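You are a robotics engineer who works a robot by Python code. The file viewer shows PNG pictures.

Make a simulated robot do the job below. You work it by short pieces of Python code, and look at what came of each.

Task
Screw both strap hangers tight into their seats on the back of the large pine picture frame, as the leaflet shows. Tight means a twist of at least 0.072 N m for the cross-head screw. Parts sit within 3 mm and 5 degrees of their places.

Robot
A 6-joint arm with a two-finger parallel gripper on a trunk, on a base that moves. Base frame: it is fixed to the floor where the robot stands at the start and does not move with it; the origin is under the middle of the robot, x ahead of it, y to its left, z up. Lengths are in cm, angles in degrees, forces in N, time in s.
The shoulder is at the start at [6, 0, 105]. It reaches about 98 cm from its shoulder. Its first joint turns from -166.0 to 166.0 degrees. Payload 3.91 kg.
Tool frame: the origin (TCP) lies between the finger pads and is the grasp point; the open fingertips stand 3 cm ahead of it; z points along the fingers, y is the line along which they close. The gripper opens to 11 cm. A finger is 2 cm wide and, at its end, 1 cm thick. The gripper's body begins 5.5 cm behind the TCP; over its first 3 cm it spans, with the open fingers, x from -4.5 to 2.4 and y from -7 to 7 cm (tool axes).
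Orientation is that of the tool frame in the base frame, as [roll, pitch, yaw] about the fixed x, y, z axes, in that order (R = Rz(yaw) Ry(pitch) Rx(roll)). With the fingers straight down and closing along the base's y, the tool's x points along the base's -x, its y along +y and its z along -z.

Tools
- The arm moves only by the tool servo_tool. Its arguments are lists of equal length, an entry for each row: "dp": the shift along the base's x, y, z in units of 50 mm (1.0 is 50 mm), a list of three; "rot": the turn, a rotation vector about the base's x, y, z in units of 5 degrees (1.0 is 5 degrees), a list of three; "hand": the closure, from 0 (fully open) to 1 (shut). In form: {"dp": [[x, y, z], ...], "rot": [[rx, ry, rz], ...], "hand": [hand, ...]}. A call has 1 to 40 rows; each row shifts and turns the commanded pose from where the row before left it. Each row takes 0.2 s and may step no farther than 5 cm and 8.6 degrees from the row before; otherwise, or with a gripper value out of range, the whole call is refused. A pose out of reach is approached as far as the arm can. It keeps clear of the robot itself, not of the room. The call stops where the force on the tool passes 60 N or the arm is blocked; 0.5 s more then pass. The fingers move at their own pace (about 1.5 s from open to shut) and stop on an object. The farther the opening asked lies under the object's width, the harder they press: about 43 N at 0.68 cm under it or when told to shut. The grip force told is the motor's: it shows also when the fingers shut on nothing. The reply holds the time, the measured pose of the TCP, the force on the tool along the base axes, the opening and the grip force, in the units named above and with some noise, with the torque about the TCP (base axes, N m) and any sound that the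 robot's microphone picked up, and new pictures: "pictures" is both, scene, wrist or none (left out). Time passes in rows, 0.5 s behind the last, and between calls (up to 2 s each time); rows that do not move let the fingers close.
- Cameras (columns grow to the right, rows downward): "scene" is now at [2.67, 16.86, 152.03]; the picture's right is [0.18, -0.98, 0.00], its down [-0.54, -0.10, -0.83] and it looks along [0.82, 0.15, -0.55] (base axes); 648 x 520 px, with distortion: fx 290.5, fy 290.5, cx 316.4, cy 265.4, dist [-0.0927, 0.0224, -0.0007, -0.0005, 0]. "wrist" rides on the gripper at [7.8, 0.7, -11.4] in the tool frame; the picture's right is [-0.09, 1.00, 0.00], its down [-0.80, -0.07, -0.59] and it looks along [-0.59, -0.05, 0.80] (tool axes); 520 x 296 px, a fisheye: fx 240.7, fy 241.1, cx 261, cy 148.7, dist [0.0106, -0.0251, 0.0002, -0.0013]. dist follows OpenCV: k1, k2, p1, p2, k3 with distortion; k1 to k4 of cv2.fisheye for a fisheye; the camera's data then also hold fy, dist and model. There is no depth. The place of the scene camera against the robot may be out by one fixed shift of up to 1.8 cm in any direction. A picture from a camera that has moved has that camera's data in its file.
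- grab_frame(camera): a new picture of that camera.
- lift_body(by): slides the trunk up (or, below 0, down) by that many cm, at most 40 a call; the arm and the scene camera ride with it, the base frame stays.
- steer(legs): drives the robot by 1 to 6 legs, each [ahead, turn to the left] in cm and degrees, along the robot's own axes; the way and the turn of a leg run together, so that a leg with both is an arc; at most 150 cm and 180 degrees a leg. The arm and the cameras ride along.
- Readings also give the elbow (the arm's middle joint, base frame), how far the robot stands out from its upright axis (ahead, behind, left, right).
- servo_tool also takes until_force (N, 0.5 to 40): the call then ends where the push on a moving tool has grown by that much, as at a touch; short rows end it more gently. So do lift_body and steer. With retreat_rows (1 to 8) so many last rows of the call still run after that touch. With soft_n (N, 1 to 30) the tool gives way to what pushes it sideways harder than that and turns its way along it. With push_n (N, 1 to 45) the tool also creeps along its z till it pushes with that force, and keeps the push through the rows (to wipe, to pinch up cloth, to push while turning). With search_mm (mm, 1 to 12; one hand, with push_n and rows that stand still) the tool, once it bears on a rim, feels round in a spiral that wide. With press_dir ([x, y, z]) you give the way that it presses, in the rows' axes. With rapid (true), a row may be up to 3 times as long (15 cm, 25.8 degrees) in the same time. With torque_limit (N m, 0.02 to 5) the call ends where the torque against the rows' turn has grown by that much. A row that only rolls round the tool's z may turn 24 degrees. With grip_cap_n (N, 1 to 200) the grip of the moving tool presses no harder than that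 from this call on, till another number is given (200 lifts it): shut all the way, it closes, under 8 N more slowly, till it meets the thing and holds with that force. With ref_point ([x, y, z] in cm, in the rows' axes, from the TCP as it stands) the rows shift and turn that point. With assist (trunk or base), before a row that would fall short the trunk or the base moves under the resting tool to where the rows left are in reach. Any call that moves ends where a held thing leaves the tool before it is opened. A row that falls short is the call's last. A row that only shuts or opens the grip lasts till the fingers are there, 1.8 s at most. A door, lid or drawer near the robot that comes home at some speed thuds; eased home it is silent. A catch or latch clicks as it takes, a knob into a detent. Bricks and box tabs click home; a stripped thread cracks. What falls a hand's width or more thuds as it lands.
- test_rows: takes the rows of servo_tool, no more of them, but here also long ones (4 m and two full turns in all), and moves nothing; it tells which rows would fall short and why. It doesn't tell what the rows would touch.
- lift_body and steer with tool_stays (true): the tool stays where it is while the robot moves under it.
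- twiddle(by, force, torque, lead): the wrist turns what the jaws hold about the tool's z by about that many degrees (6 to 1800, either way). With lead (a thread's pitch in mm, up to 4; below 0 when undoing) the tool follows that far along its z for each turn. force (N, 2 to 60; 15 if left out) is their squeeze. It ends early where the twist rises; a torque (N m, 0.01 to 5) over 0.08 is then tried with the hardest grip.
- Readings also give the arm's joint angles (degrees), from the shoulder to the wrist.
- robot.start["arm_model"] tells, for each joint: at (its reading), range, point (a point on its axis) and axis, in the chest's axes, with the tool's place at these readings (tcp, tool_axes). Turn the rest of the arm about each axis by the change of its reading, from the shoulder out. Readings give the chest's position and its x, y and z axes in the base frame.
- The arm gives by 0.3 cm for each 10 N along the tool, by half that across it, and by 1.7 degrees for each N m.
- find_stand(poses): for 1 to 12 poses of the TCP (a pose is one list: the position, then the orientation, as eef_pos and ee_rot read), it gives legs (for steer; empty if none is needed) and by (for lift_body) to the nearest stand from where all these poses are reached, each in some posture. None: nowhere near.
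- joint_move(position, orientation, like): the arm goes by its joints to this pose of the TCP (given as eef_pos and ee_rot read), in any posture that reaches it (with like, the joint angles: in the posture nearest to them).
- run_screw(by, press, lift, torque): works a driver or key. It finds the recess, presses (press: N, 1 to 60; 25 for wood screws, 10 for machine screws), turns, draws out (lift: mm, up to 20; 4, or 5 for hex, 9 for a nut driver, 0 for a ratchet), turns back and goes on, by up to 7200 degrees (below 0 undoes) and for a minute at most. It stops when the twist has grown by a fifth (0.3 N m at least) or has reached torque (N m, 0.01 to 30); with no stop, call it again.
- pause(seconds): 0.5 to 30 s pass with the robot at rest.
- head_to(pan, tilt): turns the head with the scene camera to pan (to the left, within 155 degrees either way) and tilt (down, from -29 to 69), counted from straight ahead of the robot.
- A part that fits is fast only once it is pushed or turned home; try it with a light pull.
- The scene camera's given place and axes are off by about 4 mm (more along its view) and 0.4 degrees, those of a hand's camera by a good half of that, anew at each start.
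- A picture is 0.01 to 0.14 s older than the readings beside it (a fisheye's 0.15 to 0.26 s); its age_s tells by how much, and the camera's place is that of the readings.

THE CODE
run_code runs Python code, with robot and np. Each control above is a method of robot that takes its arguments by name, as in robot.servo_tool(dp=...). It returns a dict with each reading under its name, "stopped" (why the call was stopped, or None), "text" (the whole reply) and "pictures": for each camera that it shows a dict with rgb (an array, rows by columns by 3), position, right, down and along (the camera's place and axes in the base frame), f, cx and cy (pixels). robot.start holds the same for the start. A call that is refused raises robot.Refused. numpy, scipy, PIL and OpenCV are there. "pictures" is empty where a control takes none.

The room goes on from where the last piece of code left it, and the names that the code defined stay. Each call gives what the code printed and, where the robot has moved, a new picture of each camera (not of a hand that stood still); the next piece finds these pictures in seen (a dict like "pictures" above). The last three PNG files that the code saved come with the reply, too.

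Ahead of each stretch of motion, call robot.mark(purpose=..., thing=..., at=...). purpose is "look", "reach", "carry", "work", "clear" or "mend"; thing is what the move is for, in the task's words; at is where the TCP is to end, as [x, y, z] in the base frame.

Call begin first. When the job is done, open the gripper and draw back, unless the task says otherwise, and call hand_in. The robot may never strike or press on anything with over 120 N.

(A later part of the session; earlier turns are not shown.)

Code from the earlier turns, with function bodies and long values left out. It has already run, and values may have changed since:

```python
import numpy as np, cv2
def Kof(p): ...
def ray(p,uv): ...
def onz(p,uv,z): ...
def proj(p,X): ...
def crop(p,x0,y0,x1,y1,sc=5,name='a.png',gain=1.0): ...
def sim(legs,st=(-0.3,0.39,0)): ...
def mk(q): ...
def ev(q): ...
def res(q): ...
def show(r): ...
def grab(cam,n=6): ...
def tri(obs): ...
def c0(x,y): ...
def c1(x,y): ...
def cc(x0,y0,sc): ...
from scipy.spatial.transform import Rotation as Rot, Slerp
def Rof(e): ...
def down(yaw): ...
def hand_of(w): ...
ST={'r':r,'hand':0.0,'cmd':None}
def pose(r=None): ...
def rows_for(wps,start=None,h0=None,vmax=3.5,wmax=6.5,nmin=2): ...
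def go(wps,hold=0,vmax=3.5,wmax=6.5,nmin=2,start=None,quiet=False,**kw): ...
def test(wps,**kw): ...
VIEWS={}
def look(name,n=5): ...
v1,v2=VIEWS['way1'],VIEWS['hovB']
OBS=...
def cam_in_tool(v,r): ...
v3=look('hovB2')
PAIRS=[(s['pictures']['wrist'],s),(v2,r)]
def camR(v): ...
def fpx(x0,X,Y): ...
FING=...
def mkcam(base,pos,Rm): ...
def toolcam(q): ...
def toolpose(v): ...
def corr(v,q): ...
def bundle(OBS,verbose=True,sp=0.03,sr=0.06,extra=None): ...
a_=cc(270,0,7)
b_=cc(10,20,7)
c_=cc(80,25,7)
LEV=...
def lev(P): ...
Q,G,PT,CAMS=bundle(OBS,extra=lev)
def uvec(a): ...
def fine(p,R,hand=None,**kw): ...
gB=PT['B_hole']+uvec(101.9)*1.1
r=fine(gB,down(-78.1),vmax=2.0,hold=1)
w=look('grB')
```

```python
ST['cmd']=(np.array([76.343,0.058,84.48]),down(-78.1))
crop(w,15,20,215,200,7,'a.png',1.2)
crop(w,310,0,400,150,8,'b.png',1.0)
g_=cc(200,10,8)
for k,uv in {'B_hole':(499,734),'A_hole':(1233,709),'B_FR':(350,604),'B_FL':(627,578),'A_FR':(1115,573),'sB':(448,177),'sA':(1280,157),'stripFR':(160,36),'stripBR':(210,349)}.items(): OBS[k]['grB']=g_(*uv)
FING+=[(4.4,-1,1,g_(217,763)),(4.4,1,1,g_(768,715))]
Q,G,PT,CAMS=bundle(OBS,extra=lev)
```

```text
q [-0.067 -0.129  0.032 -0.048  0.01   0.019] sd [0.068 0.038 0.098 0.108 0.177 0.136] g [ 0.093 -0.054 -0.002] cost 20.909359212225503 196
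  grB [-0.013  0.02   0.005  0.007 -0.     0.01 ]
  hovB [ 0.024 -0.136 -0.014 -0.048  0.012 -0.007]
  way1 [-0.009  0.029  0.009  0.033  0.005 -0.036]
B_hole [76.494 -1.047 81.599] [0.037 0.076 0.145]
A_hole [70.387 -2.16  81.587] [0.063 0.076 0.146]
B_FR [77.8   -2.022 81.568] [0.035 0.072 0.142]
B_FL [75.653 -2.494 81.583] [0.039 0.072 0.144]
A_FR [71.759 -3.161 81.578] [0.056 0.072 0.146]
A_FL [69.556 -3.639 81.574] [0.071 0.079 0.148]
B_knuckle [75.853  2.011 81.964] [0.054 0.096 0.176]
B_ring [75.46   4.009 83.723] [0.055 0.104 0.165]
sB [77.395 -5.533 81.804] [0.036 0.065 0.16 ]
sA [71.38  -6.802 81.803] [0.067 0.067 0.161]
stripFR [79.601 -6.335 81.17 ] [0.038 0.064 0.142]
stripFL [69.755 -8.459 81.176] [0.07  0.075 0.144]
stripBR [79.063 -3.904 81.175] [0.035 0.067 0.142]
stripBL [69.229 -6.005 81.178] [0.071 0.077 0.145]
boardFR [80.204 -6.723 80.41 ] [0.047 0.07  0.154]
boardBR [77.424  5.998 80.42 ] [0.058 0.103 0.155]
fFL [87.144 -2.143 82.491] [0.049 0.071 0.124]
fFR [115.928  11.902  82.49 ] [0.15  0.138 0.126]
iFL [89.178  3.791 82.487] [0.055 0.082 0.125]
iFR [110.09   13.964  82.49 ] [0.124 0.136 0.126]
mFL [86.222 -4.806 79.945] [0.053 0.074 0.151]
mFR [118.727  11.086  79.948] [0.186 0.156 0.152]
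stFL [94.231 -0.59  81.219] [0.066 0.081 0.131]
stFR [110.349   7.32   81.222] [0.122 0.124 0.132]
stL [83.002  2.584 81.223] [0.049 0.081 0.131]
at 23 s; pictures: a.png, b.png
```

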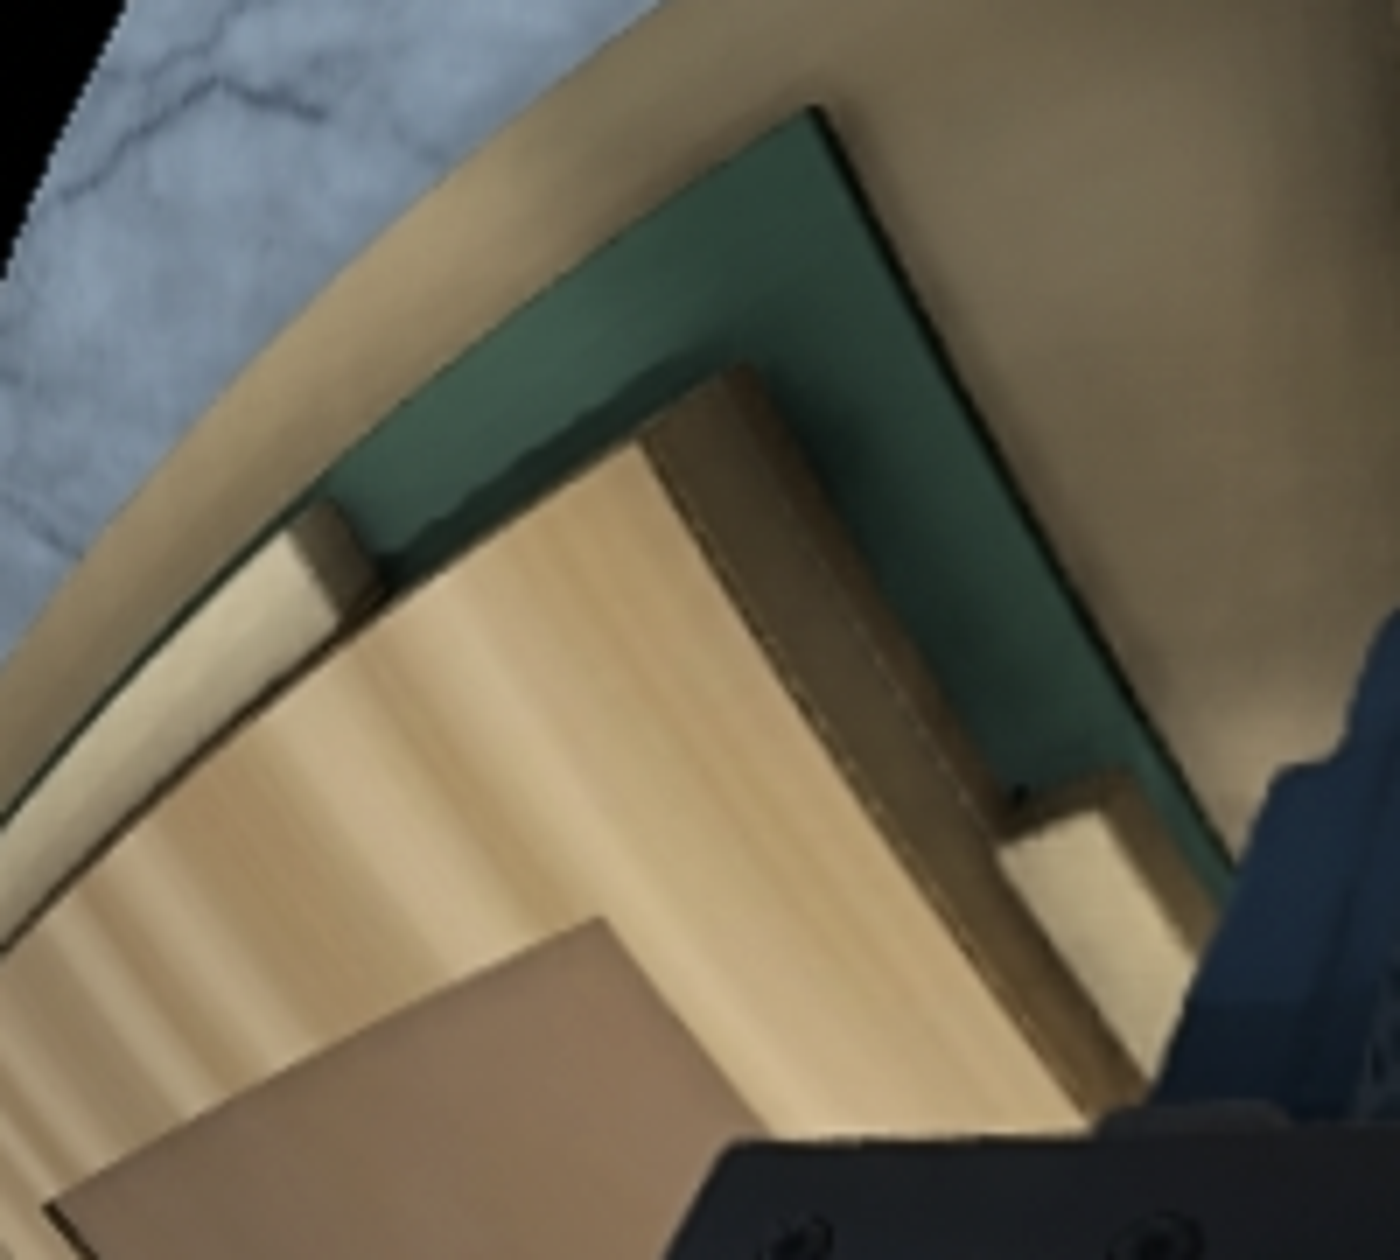

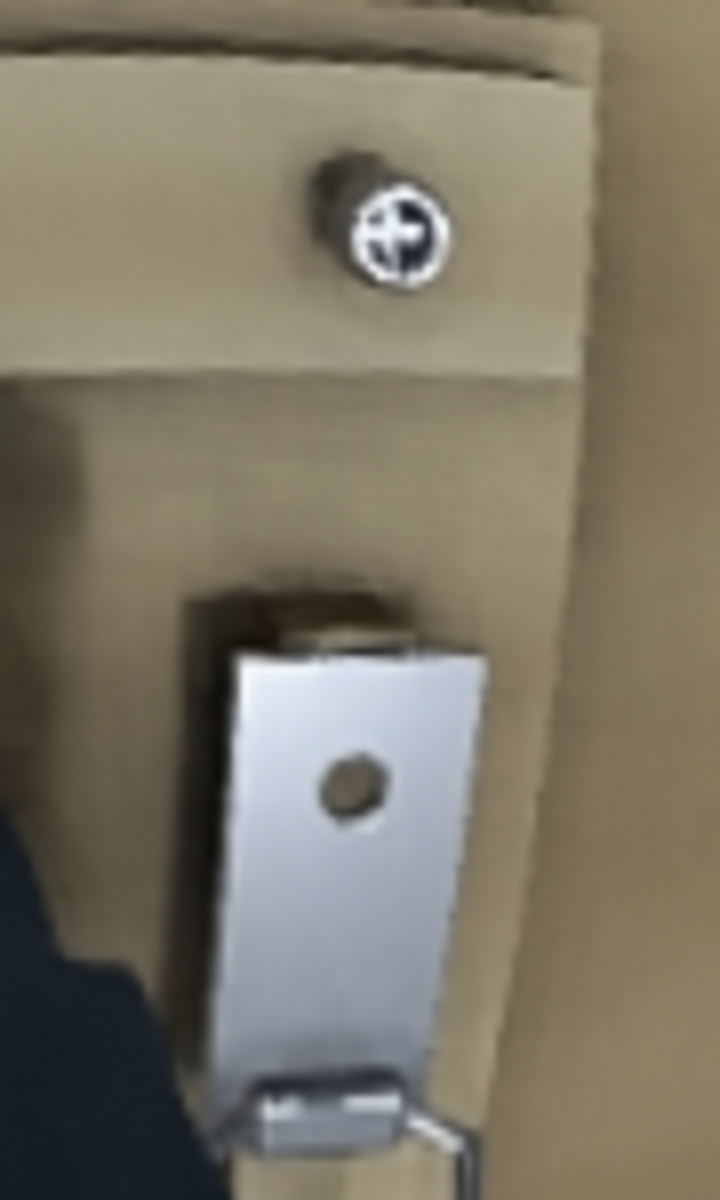

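```python
h_=cc(15,20,7); i_=cc(310,0,8)
for k,uv in {'fFL':h_(635,442),'iFL':h_(603,915),'iFR':h_(42,1207),'mFL':h_(812,104),'stFL':h_(288,530),'stL':h_(1099,808),'A_FL':i_(487,656),'stripFL':i_(591,88),'stripBL':i_(582,379)}.items(): OBS[k]['grB']=uv
Q,G,PT,CAMS=bundle(OBS,extra=lev,sp=0.06,verbose=False); print(Q,PT['B_hole'],PT['fFL'],PT['sB'])
print('shift hovB->hovB2',cv2.phaseCorrelate(v2['f32'][10:100,225:295,1].astype(float),v3['f32'][10:100,225:295,1].astype(float)))
def rel(d,hand=None,R=None,**kw):
    p,R0=ST['cmd'] or pose()
    return go([(p+np.array(d,float),R or R0,ST['hand'] if hand is None else hand)],**kw)
def rows(dps,hands,rots=None,quiet=False,**kw):
    """raw rows, dps in cm, rots in degrees"""
    p,R=ST['cmd'] or pose(); dps=np.array(dps,float); rots=np.zeros_like(dps) if rots is None else np.array(rots,float)
    r=robot.servo_tool(dp=(dps/5).tolist(),rot=(rots/5).tolist(),hand=[float(h) for h in hands],**kw)
    for a in rots: R=Rot.from_rotvec(a,degrees=True)*R
    ST['r']=r; ST['hand']=float(hands[-1]); ST['cmd']=None if (r['stopped'] or 'push_n' in kw or 'soft_n' in kw) else (p+dps.sum(0),R)
    if not quiet: print(r['text'])
    return r
dz=(PT['B_hole'][2]-0.33+3)-84.48; print(dz)
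r=rows([[-0.06,0,dz],[0,0,0],[0,0,0],[0,0,0],[0,0,0]],[0.6,1,1,1,1],grip_cap_n=25)
w=look('heldB'); crop(w,200,50,330,180,9,'a.png',1.4)
```

```text
[-0.059 -0.132  0.036 -0.019 -0.012 -0.067] [76.5   -1.048 81.62 ] [87.149 -2.112 82.473] [77.407 -5.527 81.817]
shift hovB->hovB2 ((-0.0024517611454228927, -0.1146265000589679), 0.9935062312982649)
-0.1900944241728837
clock: 24.7
eef_pos: [76.35, 0.06, 84.35]
ee_rot: [180.0, 0.0, -78.2]
ft_force: [-0.1, 0.5, -1.0]
mean force: [-0.2, -0.3, -0.1]
ft_torque: [-0.01, -0.04, -0.02]
grip_width: 2.09
grip_force: 22.3
joint angles: [-24.6, 40.9, 0.0, 103.6, 0.2, 35.4, 40.6]
elbow: [95.61, -14.94, 132.9]
joints allow a turn about the tool's z of: [130.0, -210.0]
trunk travel left (down, up): [-47.5, 13.5]
robot x, y, heading: [121.45, -38.38, 118.1]
stands out: [60.6, 26.0, 28.4, 26.3]
chest position: [121.59, -37.86, 104.97]
chest axes: [[-0.469, 0.8832, -0.0002], [-0.8832, -0.469, -0.0001], [-0.0002, 0.0001, 1.0]]
head pan, tilt: [10.2, 33.5]
at 25 s; pictures: scene, wrist, a.png
```

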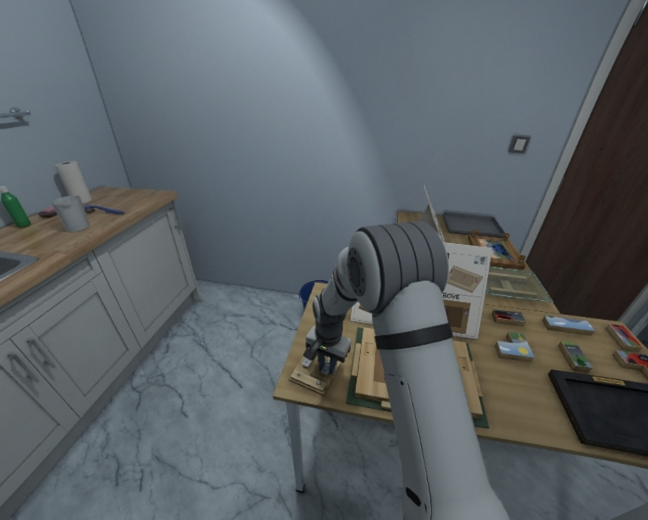

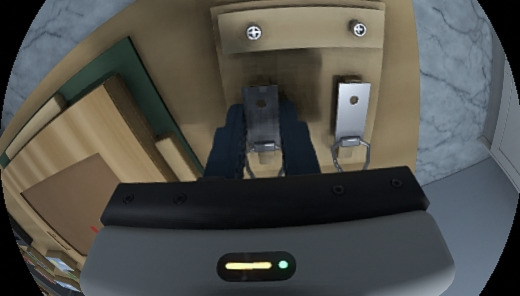

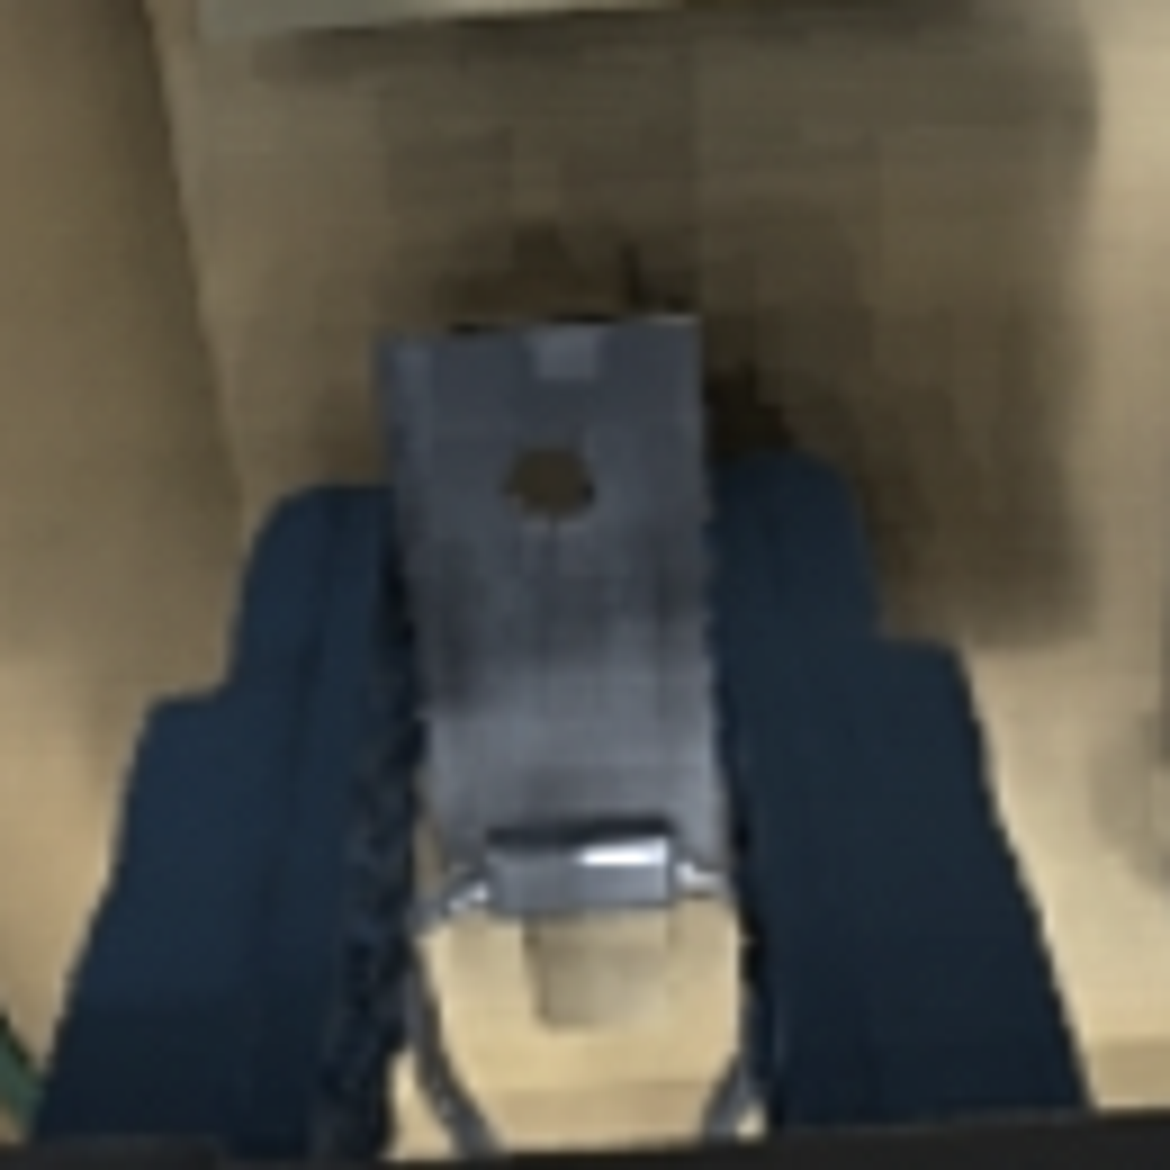

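```python
hR=onz(CAMS['way1'],c_(424,968),82.28); hL=onz(CAMS['way1'],a_(252,961),82.28); print(hL,hR,np.linalg.norm(hR-hL))
print('seat L',onz(CAMS['way1'],[cc(285,115,16)(*u) for u in [(462,240),(245,688),(492,660)]],82.48))
FA=np.degrees(np.arctan2(*(PT['fFR']-PT['fFL'])[1::-1])); print('frame angle',FA)
Rs=down(FA-90)
gR=hR+uvec(FA+90)*1.15; gR[2]=85.5
p,R0=ST['cmd']
wps=[(p+[0,0,3.5],R0,1),(p+[3,2,7],R0,1),(gR+[0,0,6],Rs,1)]
test(wps)
robot.mark(purpose="carry",thing="strap hanger",at=gR.tolist())
r=go(wps,hold=1,vmax=3.0)
w=look('hovR'); PAIRS.append((w,r)); crop(w,190,20,340,170,8,'a.png',1.2)
```

```text
[82.951 11.516 82.28 ] [107.941  23.653  82.28 ] 27.782049356369406
seat L [[82.381  9.915 82.48 ]
 [82.494 15.212 82.48 ]
 [80.266 14.264 82.48 ]]
frame angle 26.08737636878097
15 every row is in reach
clock: 29.2
eef_pos: [107.29, 24.62, 91.46]
ee_rot: [-179.8, -0.2, -64.2]
ft_force: [-0.5, -0.4, -0.7]
ft_torque: [0.04, 0.04, 0.03]
grip_width: 2.09
grip_force: 22.0
joint angles: [16.5, 39.0, 0.0, 92.5, -0.3, 48.7, -14.2]
elbow: [113.21, -4.98, 133.57]
joints allow a turn about the tool's z of: [180.0, -150.0]
trunk travel left (down, up): [-47.5, 13.5]
robot x, y, heading: [121.45, -38.38, 118.1]
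stands out: [67.4, 26.0, 26.3, 26.3]
chest position: [121.6, -37.85, 104.97]
chest axes: [[-0.4689, 0.8832, -0.0002], [-0.8832, -0.4689, 0.0], [-0.0001, 0.0002, 1.0]]
head pan, tilt: [10.2, 33.5]
at 29 s; pictures: scene, wrist, a.png
```

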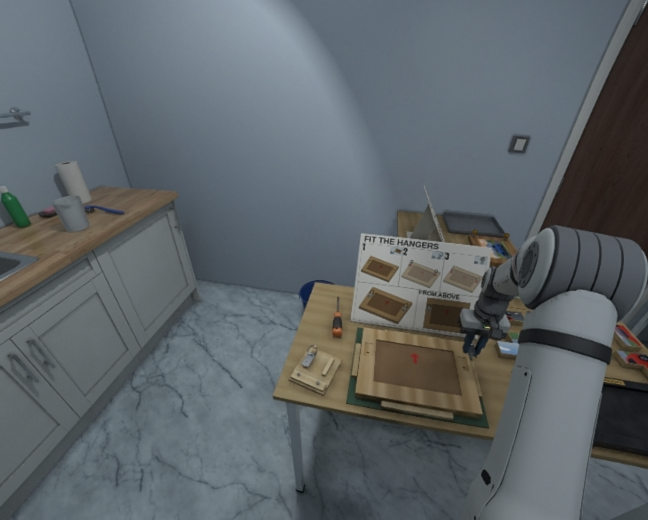

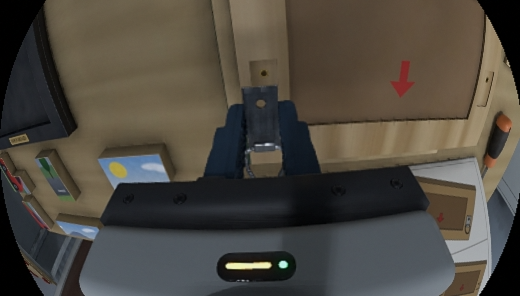

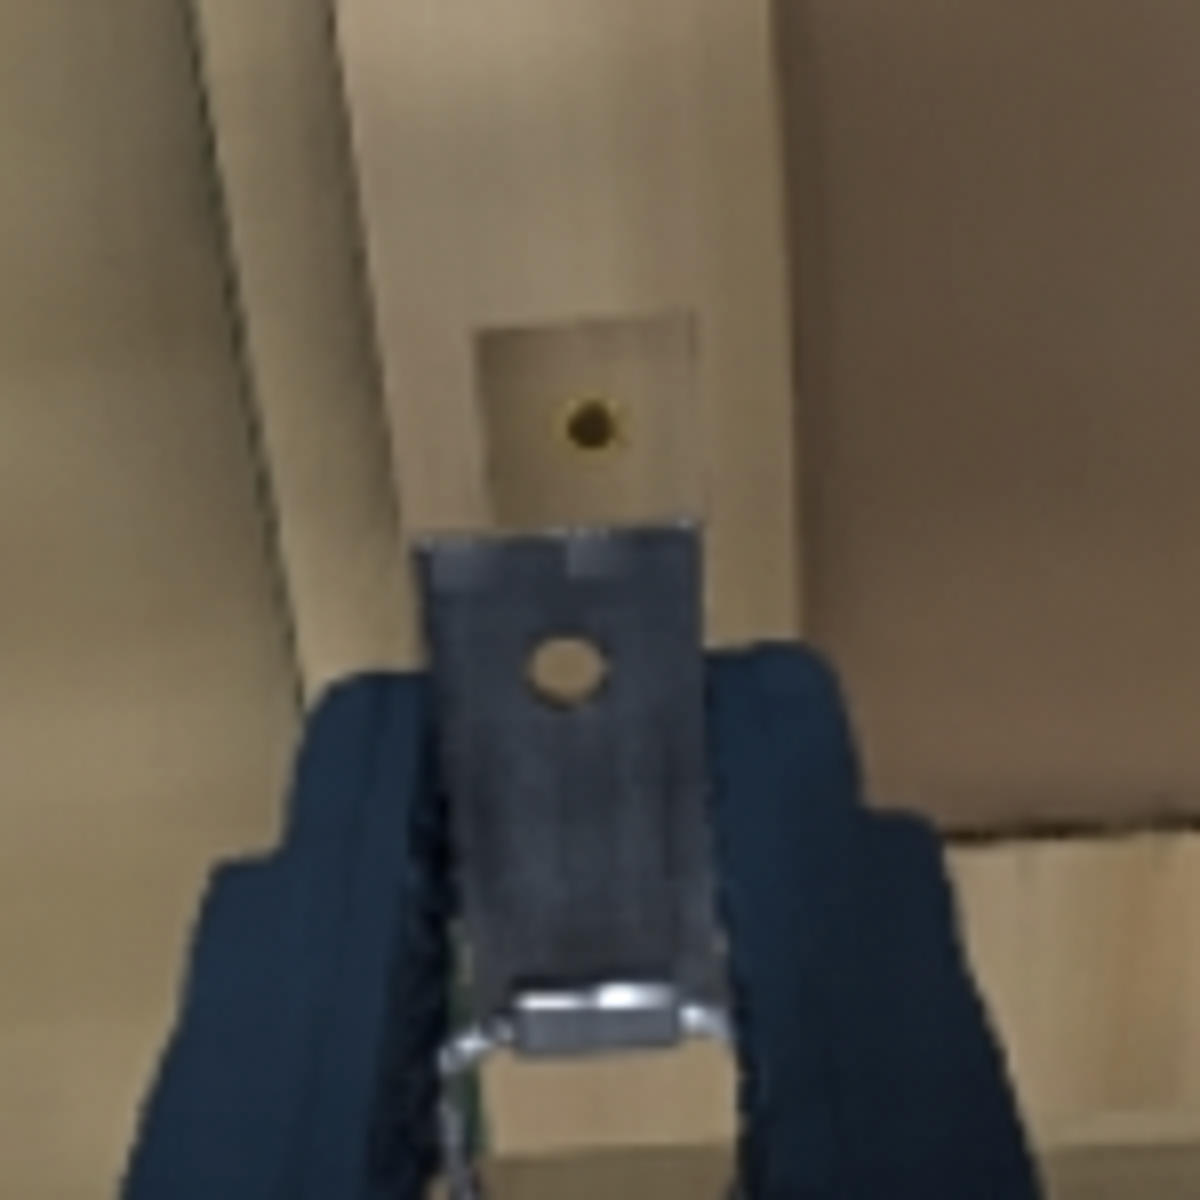

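```python
j_=cc(190,20,8)
crop(w,380,40,520,180,8,'a.png',1.3)
crop(w,235,50,295,125,16,'b.png',1.4)
crop(v1,200,130,320,185,10,'c.png',1.3)
```

```text
at 29 s; pictures: a.png, b.png, c.png
```

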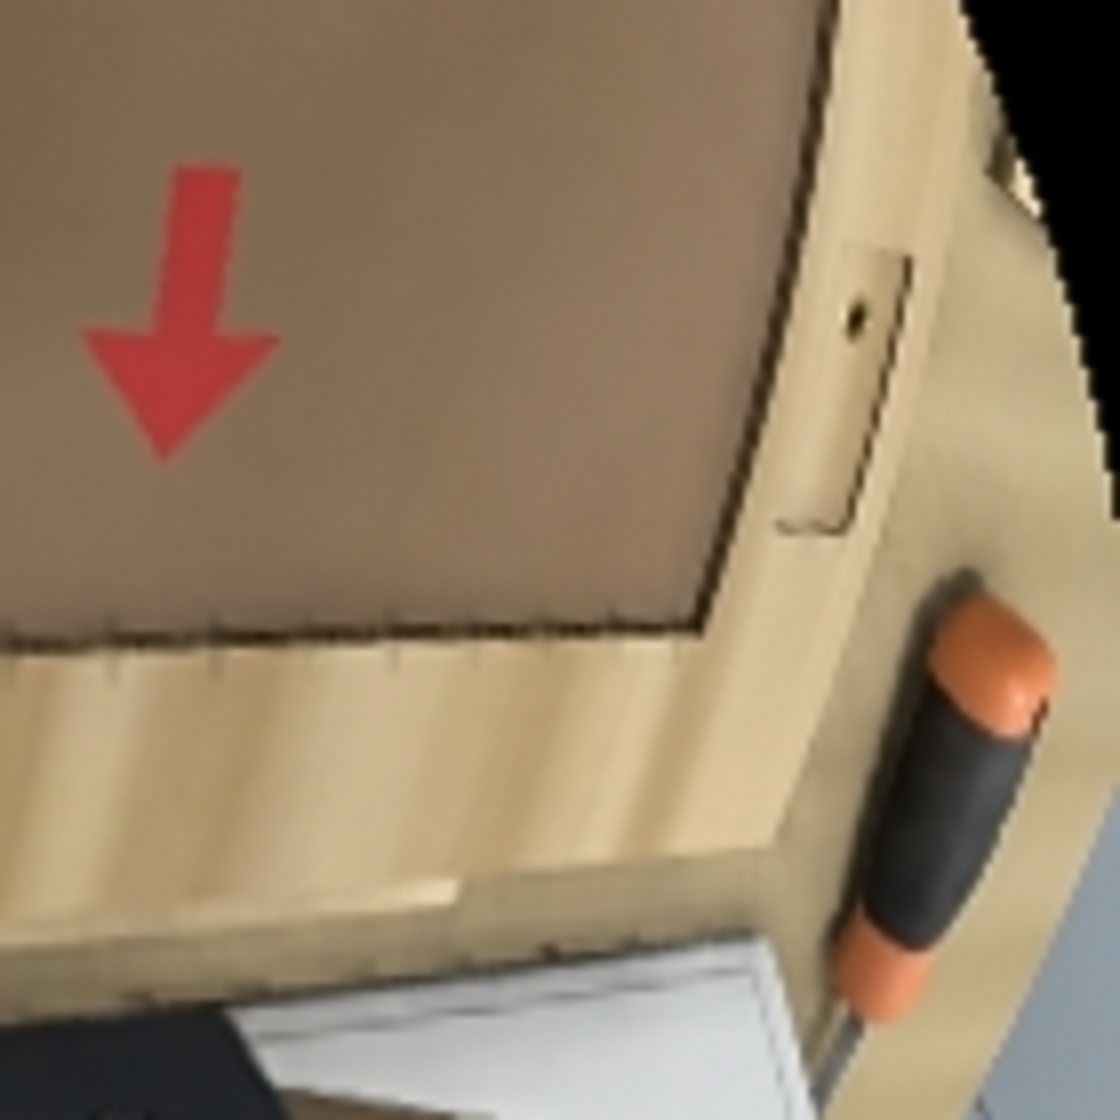

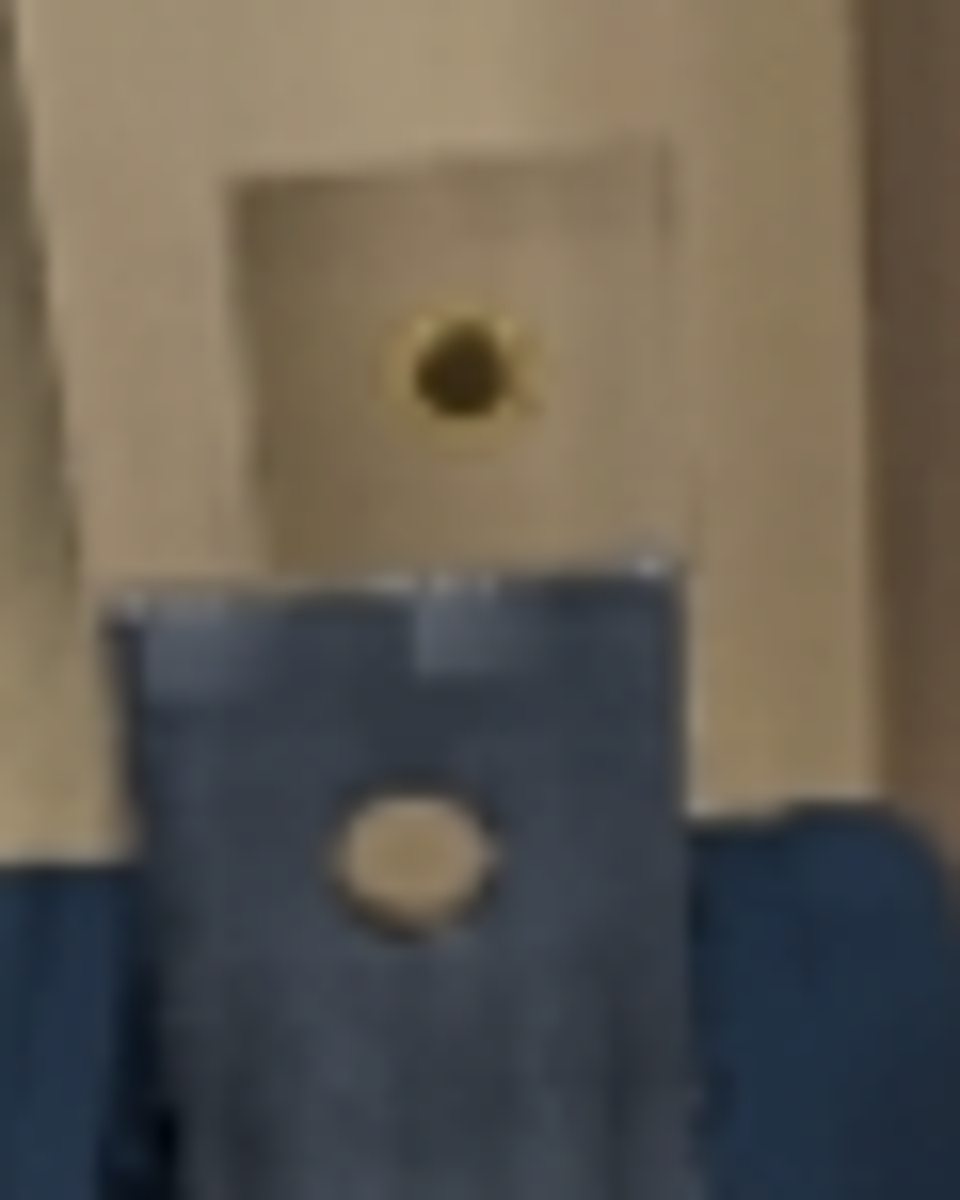

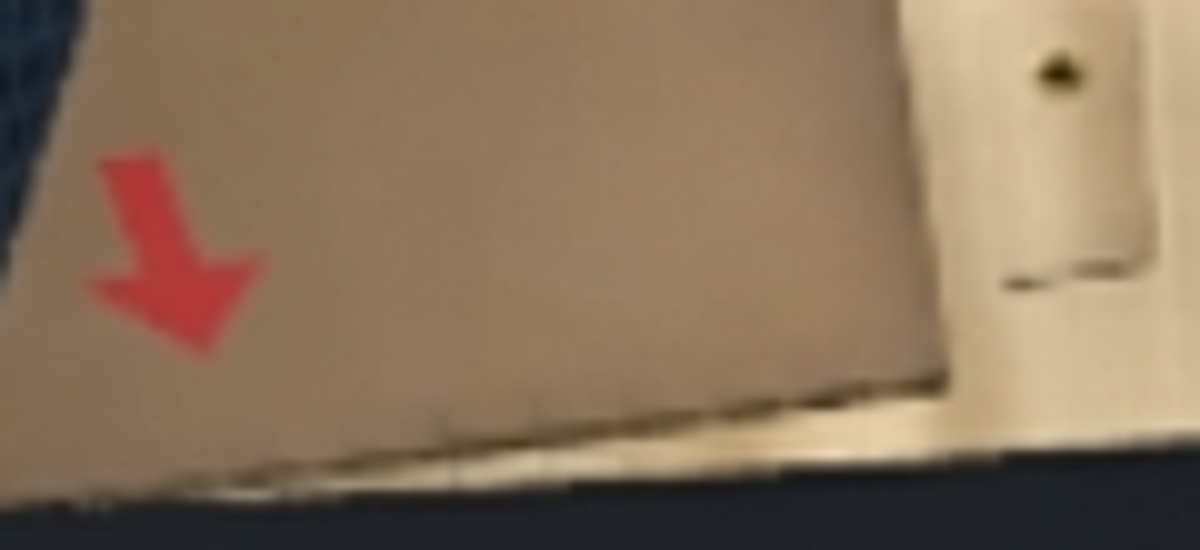

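```python
def red_centroid(v,uv,rad=30):
    im=v['f32']; x,y=int(uv[0]),int(uv[1]); x0,y0=max(0,x-rad),max(0,y-rad); s_=im[y0:y+rad,x0:x+rad]
    f=(s_[...,0]-s_[...,1])/(s_.sum(2)+1); bg=np.median(f); hi=np.percentile(f,98); wt=np.clip((f-bg-0.15*(hi-bg))/(0.7*(hi-bg)),0,1)
    yy,xx=np.mgrid[y0:y0+s_.shape[0],x0:x0+s_.shape[1]]; m=wt>0
    d=ray(v,np.stack([xx[m],yy[m]],1)); ww=wt[m]/np.abs(d[:,2])**3   # area weights on a level plane
    P=onz(v,np.stack([xx[m],yy[m]],1),82.1); return tuple(proj(v,(P*ww[:,None]).sum(0)/ww.sum())[0])
def blob(v,uv,rad=5,sign=-1,ch=None):
    g=v['f32'].mean(2) if ch is None else v['f32'][...,ch]
    for it in range(3):
        x,y=int(round(uv[0])),int(round(uv[1])); R_=int(rad)+2; s_=sign*g[y-R_:y+R_+1,x-R_:x+R_+1]; yy,xx=np.mgrid[y-R_:y+R_+1,x-R_:x+R_+1]
        d=np.hypot(xx-uv[0],yy-uv[1]); bg=np.median(s_[(d>rad-.7)&(d<rad+1)]); hi=np.percentile(s_[d<rad],90)
        wt=np.clip((s_-bg-0.2*(hi-bg))/(0.6*(hi-bg)),0,1)*(d<rad); uv=((wt*xx).sum()/wt.sum(),(wt*yy).sum()/wt.sum())
    return uv
k_=cc(380,40,8); l_=cc(235,50,16); m_=cc(200,130,10); vR=VIEWS['hovR']
OBS['arrow']={'way1':red_centroid(v1,(218,156),14),'hovR':red_centroid(vR,(403,80),26)}
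OBS['hR']={'way1':blob(v1,c_(424,968),2.5),'hovR':blob(vR,l_(462,372),4.5)}
OBS['hL']={'way1':blob(v1,a_(252,961),3),'hovR':blob(vR,k_(856,319),3)}
OBS['iBL']={'way1':m_(950,394),'hovR':k_(705,637)}
print(OBS['arrow'],OBS['hR'],OBS['hL'])
LEV[4]=(['fFL','fFR','iFL','iFR','iBL'],0.02); LEV.append((['hL','hR'],0.03))
Q,G,PT,CAMS=bundle(OBS,extra=lev,sp=0.07,sr=0.1)
hh=blob(vR,l_(413,860),6.5,+1); print('hanger hole px',hh)
tc=toolcam(Q)
print('in tool',onz(tc,[hh,l_(102,606),l_(686,556),j_(462,1000),j_(727,985)],2.75))
print('seat',onz(CAMS['hovR'],[l_(226,178),l_(676,140),l_(270,580),l_(704,540)],82.48))
```

```text
{'way1': (np.float64(216.29055961179193), np.float64(155.68379934507945)), 'hovR': (np.float64(402.80906519617236), np.float64(79.8024455978467))} {'way1': (np.float64(140.1956993783617), np.float64(162.78979705993936)), 'hovR': (np.float64(263.40718731378627), np.float64(72.94417784546415))} {'way1': (np.float64(305.7643783643071), np.float64(136.99840996914568)), 'hovR': (np.float64(486.6153719509308), np.float64(79.52345029640156))}
q [-0.058 -0.124  0.034  0.074  0.    -0.191] sd [0.071 0.039 0.099 0.115 0.203 0.117] g [ 0.093 -0.052 -0.002] cost 22.36923588598873 239
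  grB [-0.008  0.035  0.071  0.035 -0.054  0.066]
  hovB [ 0.035 -0.109 -0.025 -0.069  0.058  0.004]
  hovR [ 0.077 -0.017 -0.043 -0.001 -0.039 -0.013]
  way1 [-0.162  0.072  0.005  0.037  0.02  -0.021]
B_hole [76.514 -1.098 81.8  ] [0.058 0.087 0.163]
A_hole [70.476 -2.231 81.787] [0.083 0.088 0.164]
B_FR [77.811 -2.058 81.768] [0.056 0.083 0.161]
B_FL [75.687 -2.535 81.783] [0.06  0.084 0.162]
A_FR [71.838 -3.216 81.778] [0.076 0.084 0.164]
A_FL [69.656 -3.656 81.781] [0.089 0.087 0.165]
B_knuckle [75.864  1.935 82.146] [0.069 0.106 0.19 ]
B_ring [75.464  3.913 83.89 ] [0.07  0.114 0.179]
sB [77.424 -5.537 81.997] [0.057 0.078 0.176]
sA [71.478 -6.821 81.997] [0.085 0.082 0.177]
stripFR [79.616 -6.321 81.373] [0.059 0.077 0.16 ]
stripFL [69.875 -8.445 81.379] [0.088 0.085 0.162]
stripBR [79.071 -3.915 81.378] [0.056 0.079 0.16 ]
stripBL [69.325 -6.049 81.383] [0.091 0.084 0.162]
boardFR [80.212 -6.703 80.6  ] [0.065 0.082 0.172]
boardBR [77.405  5.901 80.61 ] [0.069 0.115 0.172]
fFL [87.073 -2.128 82.672] [0.065 0.075 0.129]
fFR [115.652  11.955  82.67 ] [0.173 0.13  0.13 ]
iFL [89.068  3.755 82.667] [0.069 0.083 0.129]
iFR [109.827  13.97   82.67 ] [0.144 0.124 0.13 ]
mFL [86.175 -4.794 80.111] [0.07  0.078 0.156]
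mFR [118.474  11.175  80.114] [0.208 0.144 0.158]
stFL [94.114 -0.534 81.359] [0.089 0.082 0.14 ]
stFR [110.146   7.394  81.363] [0.149 0.119 0.141]
stL [82.936  2.541 81.362] [0.059 0.087 0.141]
arrow [94.811 18.441 82.301] [0.097 0.096 0.155]
hR [107.64   23.611  82.439] [0.091 0.108 0.153]
hL [82.841 11.419 82.438] [0.11  0.097 0.15 ]
iBL [82.395 17.421 82.673] [0.101 0.105 0.129]
hanger hole px (np.float64(260.42929880525804), np.float64(102.91559839393196))
in tool [[ 0.995 -0.019  2.75 ]
 [ 2.189 -1.151  2.75 ]
 [ 2.21   1.147  2.75 ]
 [-2.234 -1.242  2.75 ]
 [-2.264  1.155  2.75 ]]
seat [[109.224  23.01   82.48 ]
 [107.062  21.934  82.48 ]
 [108.19   25.135  82.48 ]
 [106.021  24.021  82.48 ]]
at 29 s; pictures: none, as the robot has not moved
```

```python
cR=corr(vR,Q); pt,Rt=toolpose(vR)
ZH=2.65
hole_t=onz(tc,hh,ZH); ins=onz(cR,OBS['hR']['hovR'],82.40); print(hole_t,ins,pt+Rt@hole_t,pt,ST['cmd'][0])
FA=np.degrees(np.arctan2(*(PT['hR']-PT['hL'])[1::-1])); print(FA)
sc_=onz(cR,[l_(226,178),l_(676,140),l_(270,580),l_(704,540)],82.62); print('seat centre line',(sc_[:2].mean(0)-ins)@uvec(FA),(sc_[2:].mean(0)-ins)@uvec(FA),'front',(sc_[:2].mean(0)-ins)@uvec(FA+90))
Rs=down(FA-90)
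tgt=ins-Rs.as_matrix()@hole_t; tgt[2]=86.35; print(tgt)
r=go([(tgt,Rs,1)],hold=1,vmax=1.8)
w=look('lowR'); PAIRS.append((w,r)); crop(w,200,40,330,170,9,'a.png',1.5)
```

```text
[ 1.043 -0.014  2.65 ] [107.534  23.664  82.4  ] [107.751  23.676  88.761] [107.265  24.613  91.406] [107.435  24.686  91.5  ]
26.179553871271207
seat centre line -0.04864252914849267 -0.05069086644913831 front -1.3126169661109965
[107.061  24.594  86.35 ]
clock: 30.8
eef_pos: [106.77, 24.69, 86.35]
ee_rot: [-179.8, -0.2, -64.2]
ft_force: [-0.3, 0.2, -0.6]
ft_torque: [-0.03, 0.0, 0.02]
grip_width: 2.09
grip_force: 22.1
joint angles: [16.1, 43.8, 0.0, 93.0, -0.3, 43.3, -13.8]
elbow: [112.35, -2.77, 131.32]
joints allow a turn about the tool's z of: [180.0, -150.0]
trunk travel left (down, up): [-47.5, 13.5]
robot x, y, heading: [121.45, -38.38, 118.1]
stands out: [67.7, 26.0, 26.3, 26.3]
chest position: [121.6, -37.85, 104.97]
chest axes: [[-0.4689, 0.8832, -0.0003], [-0.8832, -0.4689, 0.0], [-0.0001, 0.0002, 1.0]]
head pan, tilt: [10.2, 33.5]
at 31 s; pictures: scene, wrist, a.png
```

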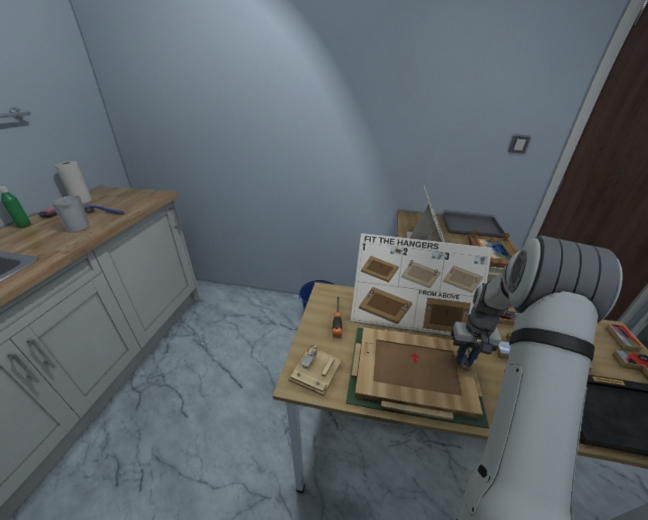

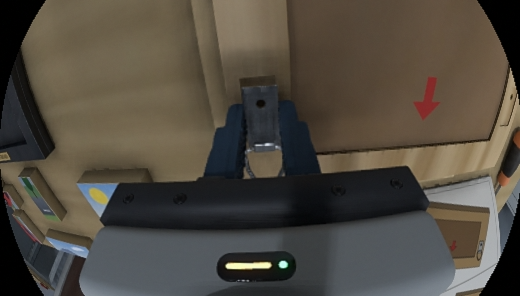

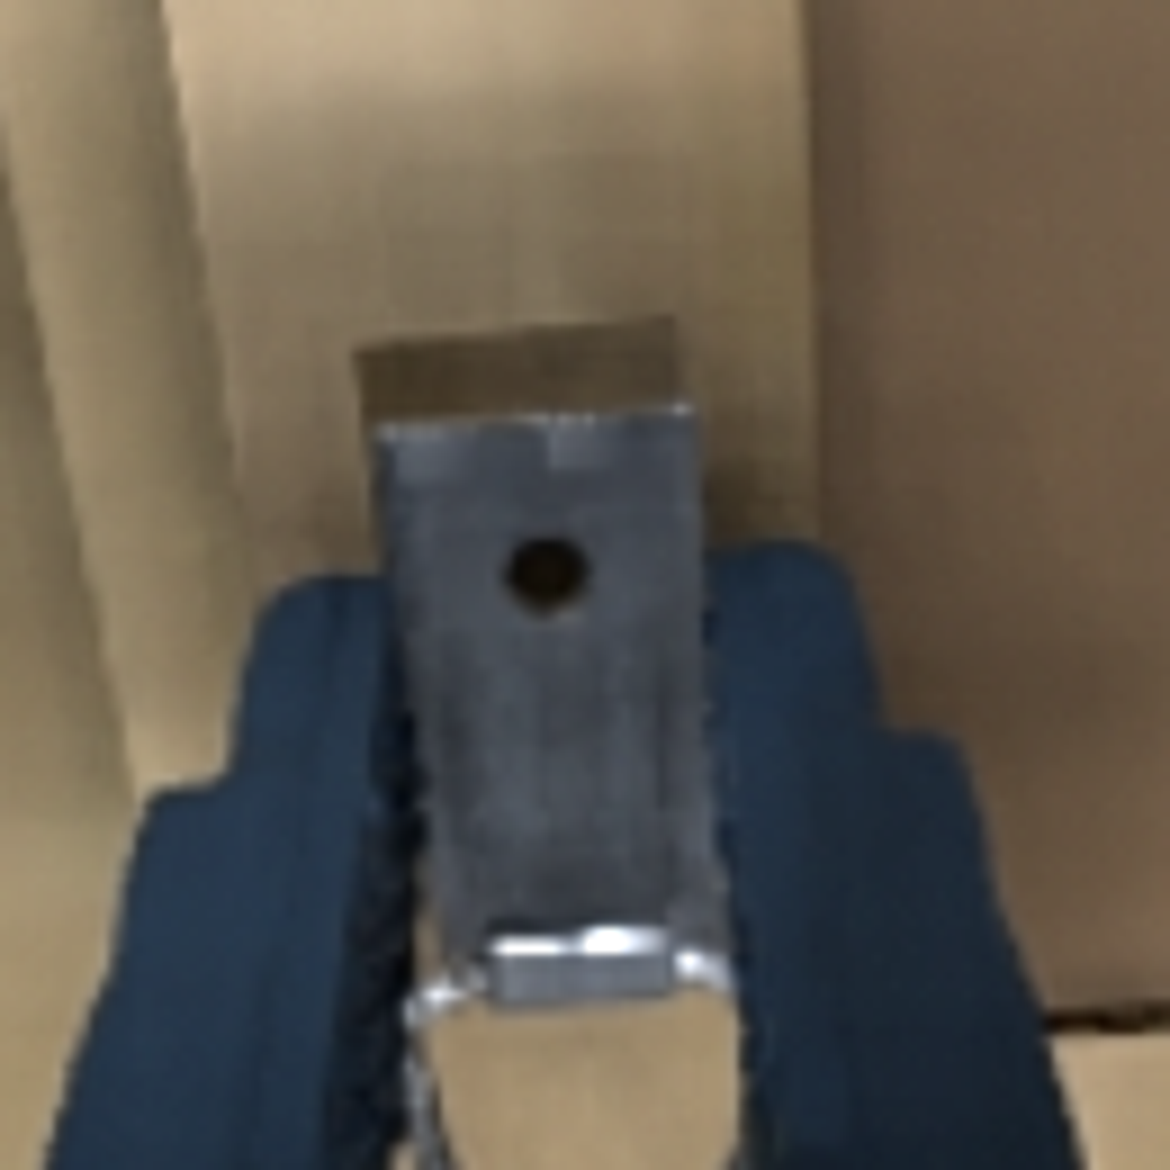

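```python
n_=cc(200,40,9); vl=VIEWS['lowR']; cl=corr(vl,Q); pt,Rt=toolpose(vl)
crop(vl,232,68,292,118,20,'a.png',1.8)
for zf in (82.5,82.67):
  for ZH in (2.55,2.75):
    S_=onz(cl,[n_(353,352),n_(678,314)],zf); Pl=pt+onz(tc,[n_(375,430),n_(698,402)],ZH)@Rt.T
    d=S_.mean(0)-Pl.mean(0); print(zf,ZH,'seat w',np.linalg.norm(S_[0]-S_[1]),'plate w',np.linalg.norm(Pl[0]-Pl[1]),'dU',d@uvec(FA),'dV',d@uvec(FA+90),S_.mean(0))
print(sc_[:2].mean(0))
# yaw of the frame's inner edge and of the plate, in this view
E=onz(cl,[n_(806,5),n_(820,535)],82.65); print(np.degrees(np.arctan2(*(E[1]-E[0])[1::-1])))
E=onz(cl,[n_(165,5),n_(243,545)],82.65); print(np.degrees(np.arctan2(*(E[1]-E[0])[1::-1])))
print(np.degrees(np.arctan2(-Rt[1,0],-Rt[0,0])))
```

```text
82.5 2.55 seat w 2.4118582660692582 plate w 2.226724519216567 dU 0.15647037967810024 dV -0.18091852494570024 [108.156  22.613  82.5  ]
82.5 2.75 seat w 2.4118582660692582 plate w 2.258612080147487 dU 0.14662945592760834 dV -0.25843658328345376 [108.156  22.613  82.5  ]
82.67 2.55 seat w 2.385000839805195 plate w 2.226724519216567 dU 0.14707566261052143 dV -0.23918215023765732 [108.173  22.557  82.67 ]
82.67 2.75 seat w 2.385000839805195 plate w 2.258612080147487 dU 0.13723473886002957 dV -0.31670020857541087 [108.173  22.557  82.67 ]
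[108.069  22.465  82.62 ]
115.21043995363087
115.1385977928967
115.7262291558396
at 31 s; pictures: a.png
```

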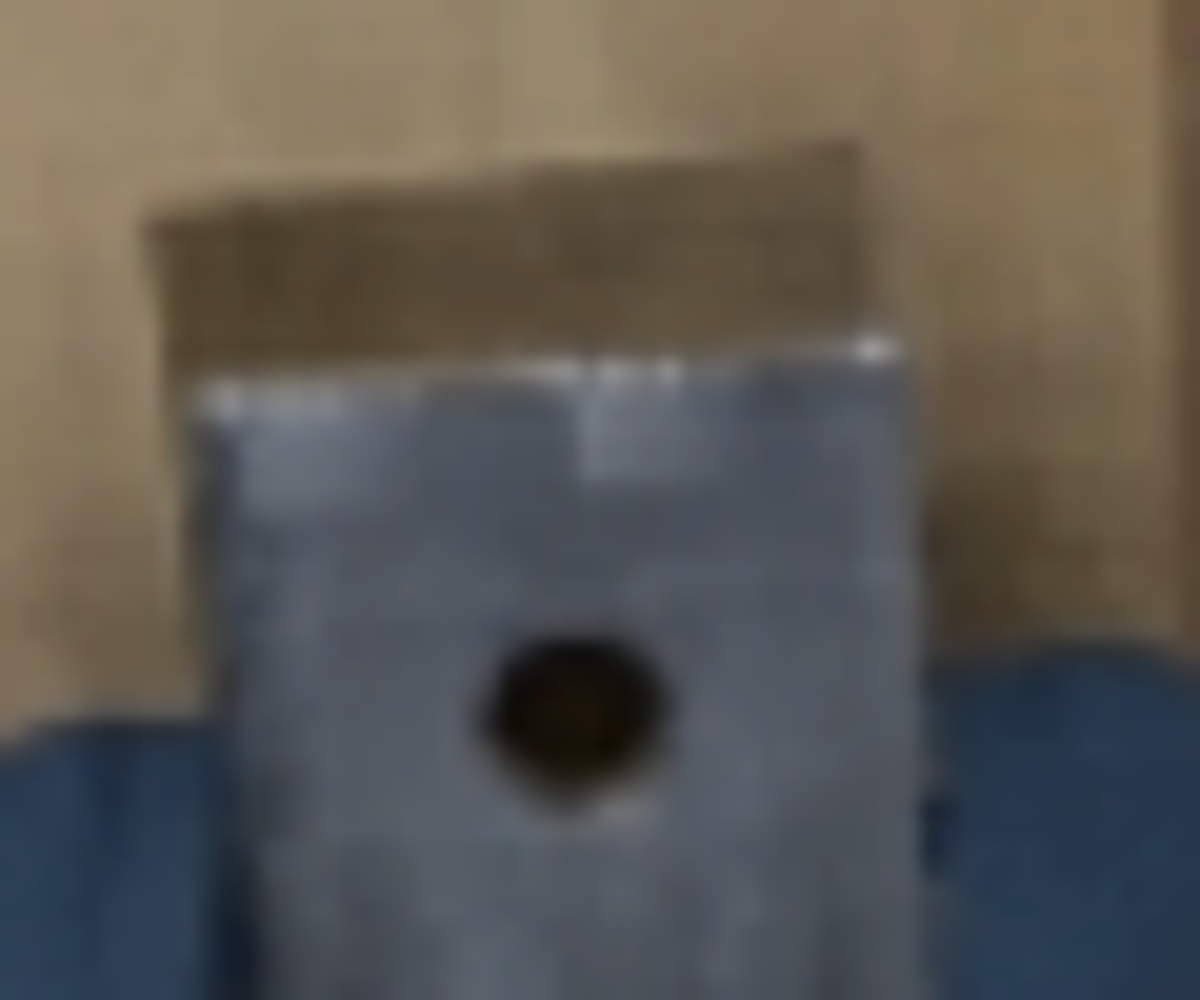

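```python
d=0.15*uvec(FA)-0.10*uvec(FA+90)
dps=[d+[0,0,-0.25]]+[[0,0,-0.15]]*2+[[0,0,-0.08]]*7
rots=[[0,0,-0.3]]+[[0,0,0]]*9
r=rows(dps,[1]*10,rots,until_force=2.5)
w=look('touchR'); PAIRS.append((w,r)); crop(w,232,68,292,118,20,'a.png',1.8)
```

```text
clock: 32.8
eef_pos: [107.2, 24.49, 85.68]
ee_rot: [-179.9, -0.2, -64.2]
ft_force: [-0.8, -0.1, 0.1]
ft_torque: [-0.03, 0.0, 0.0]
grip_width: 2.09
grip_force: 22.4
joint angles: [16.3, 44.1, 0.0, 93.5, -0.3, 42.6, -14.1]
elbow: [112.68, -2.94, 131.21]
joints allow a turn about the tool's z of: [180.0, -150.0]
trunk travel left (down, up): [-47.5, 13.5]
robot x, y, heading: [121.45, -38.38, 118.1]
stands out: [67.5, 26.0, 26.3, 26.3]
chest position: [121.6, -37.87, 104.97]
chest axes: [[-0.4689, 0.8832, -0.0001], [-0.8832, -0.4689, -0.0001], [-0.0001, 0.0001, 1.0]]
head pan, tilt: [10.2, 33.5]
stopped in row 7: the force on the tool changed by as much as was asked; the commanded pose now lies on the row's line, as far along as the tool got
at 33 s; pictures: scene, wrist, a.png
```

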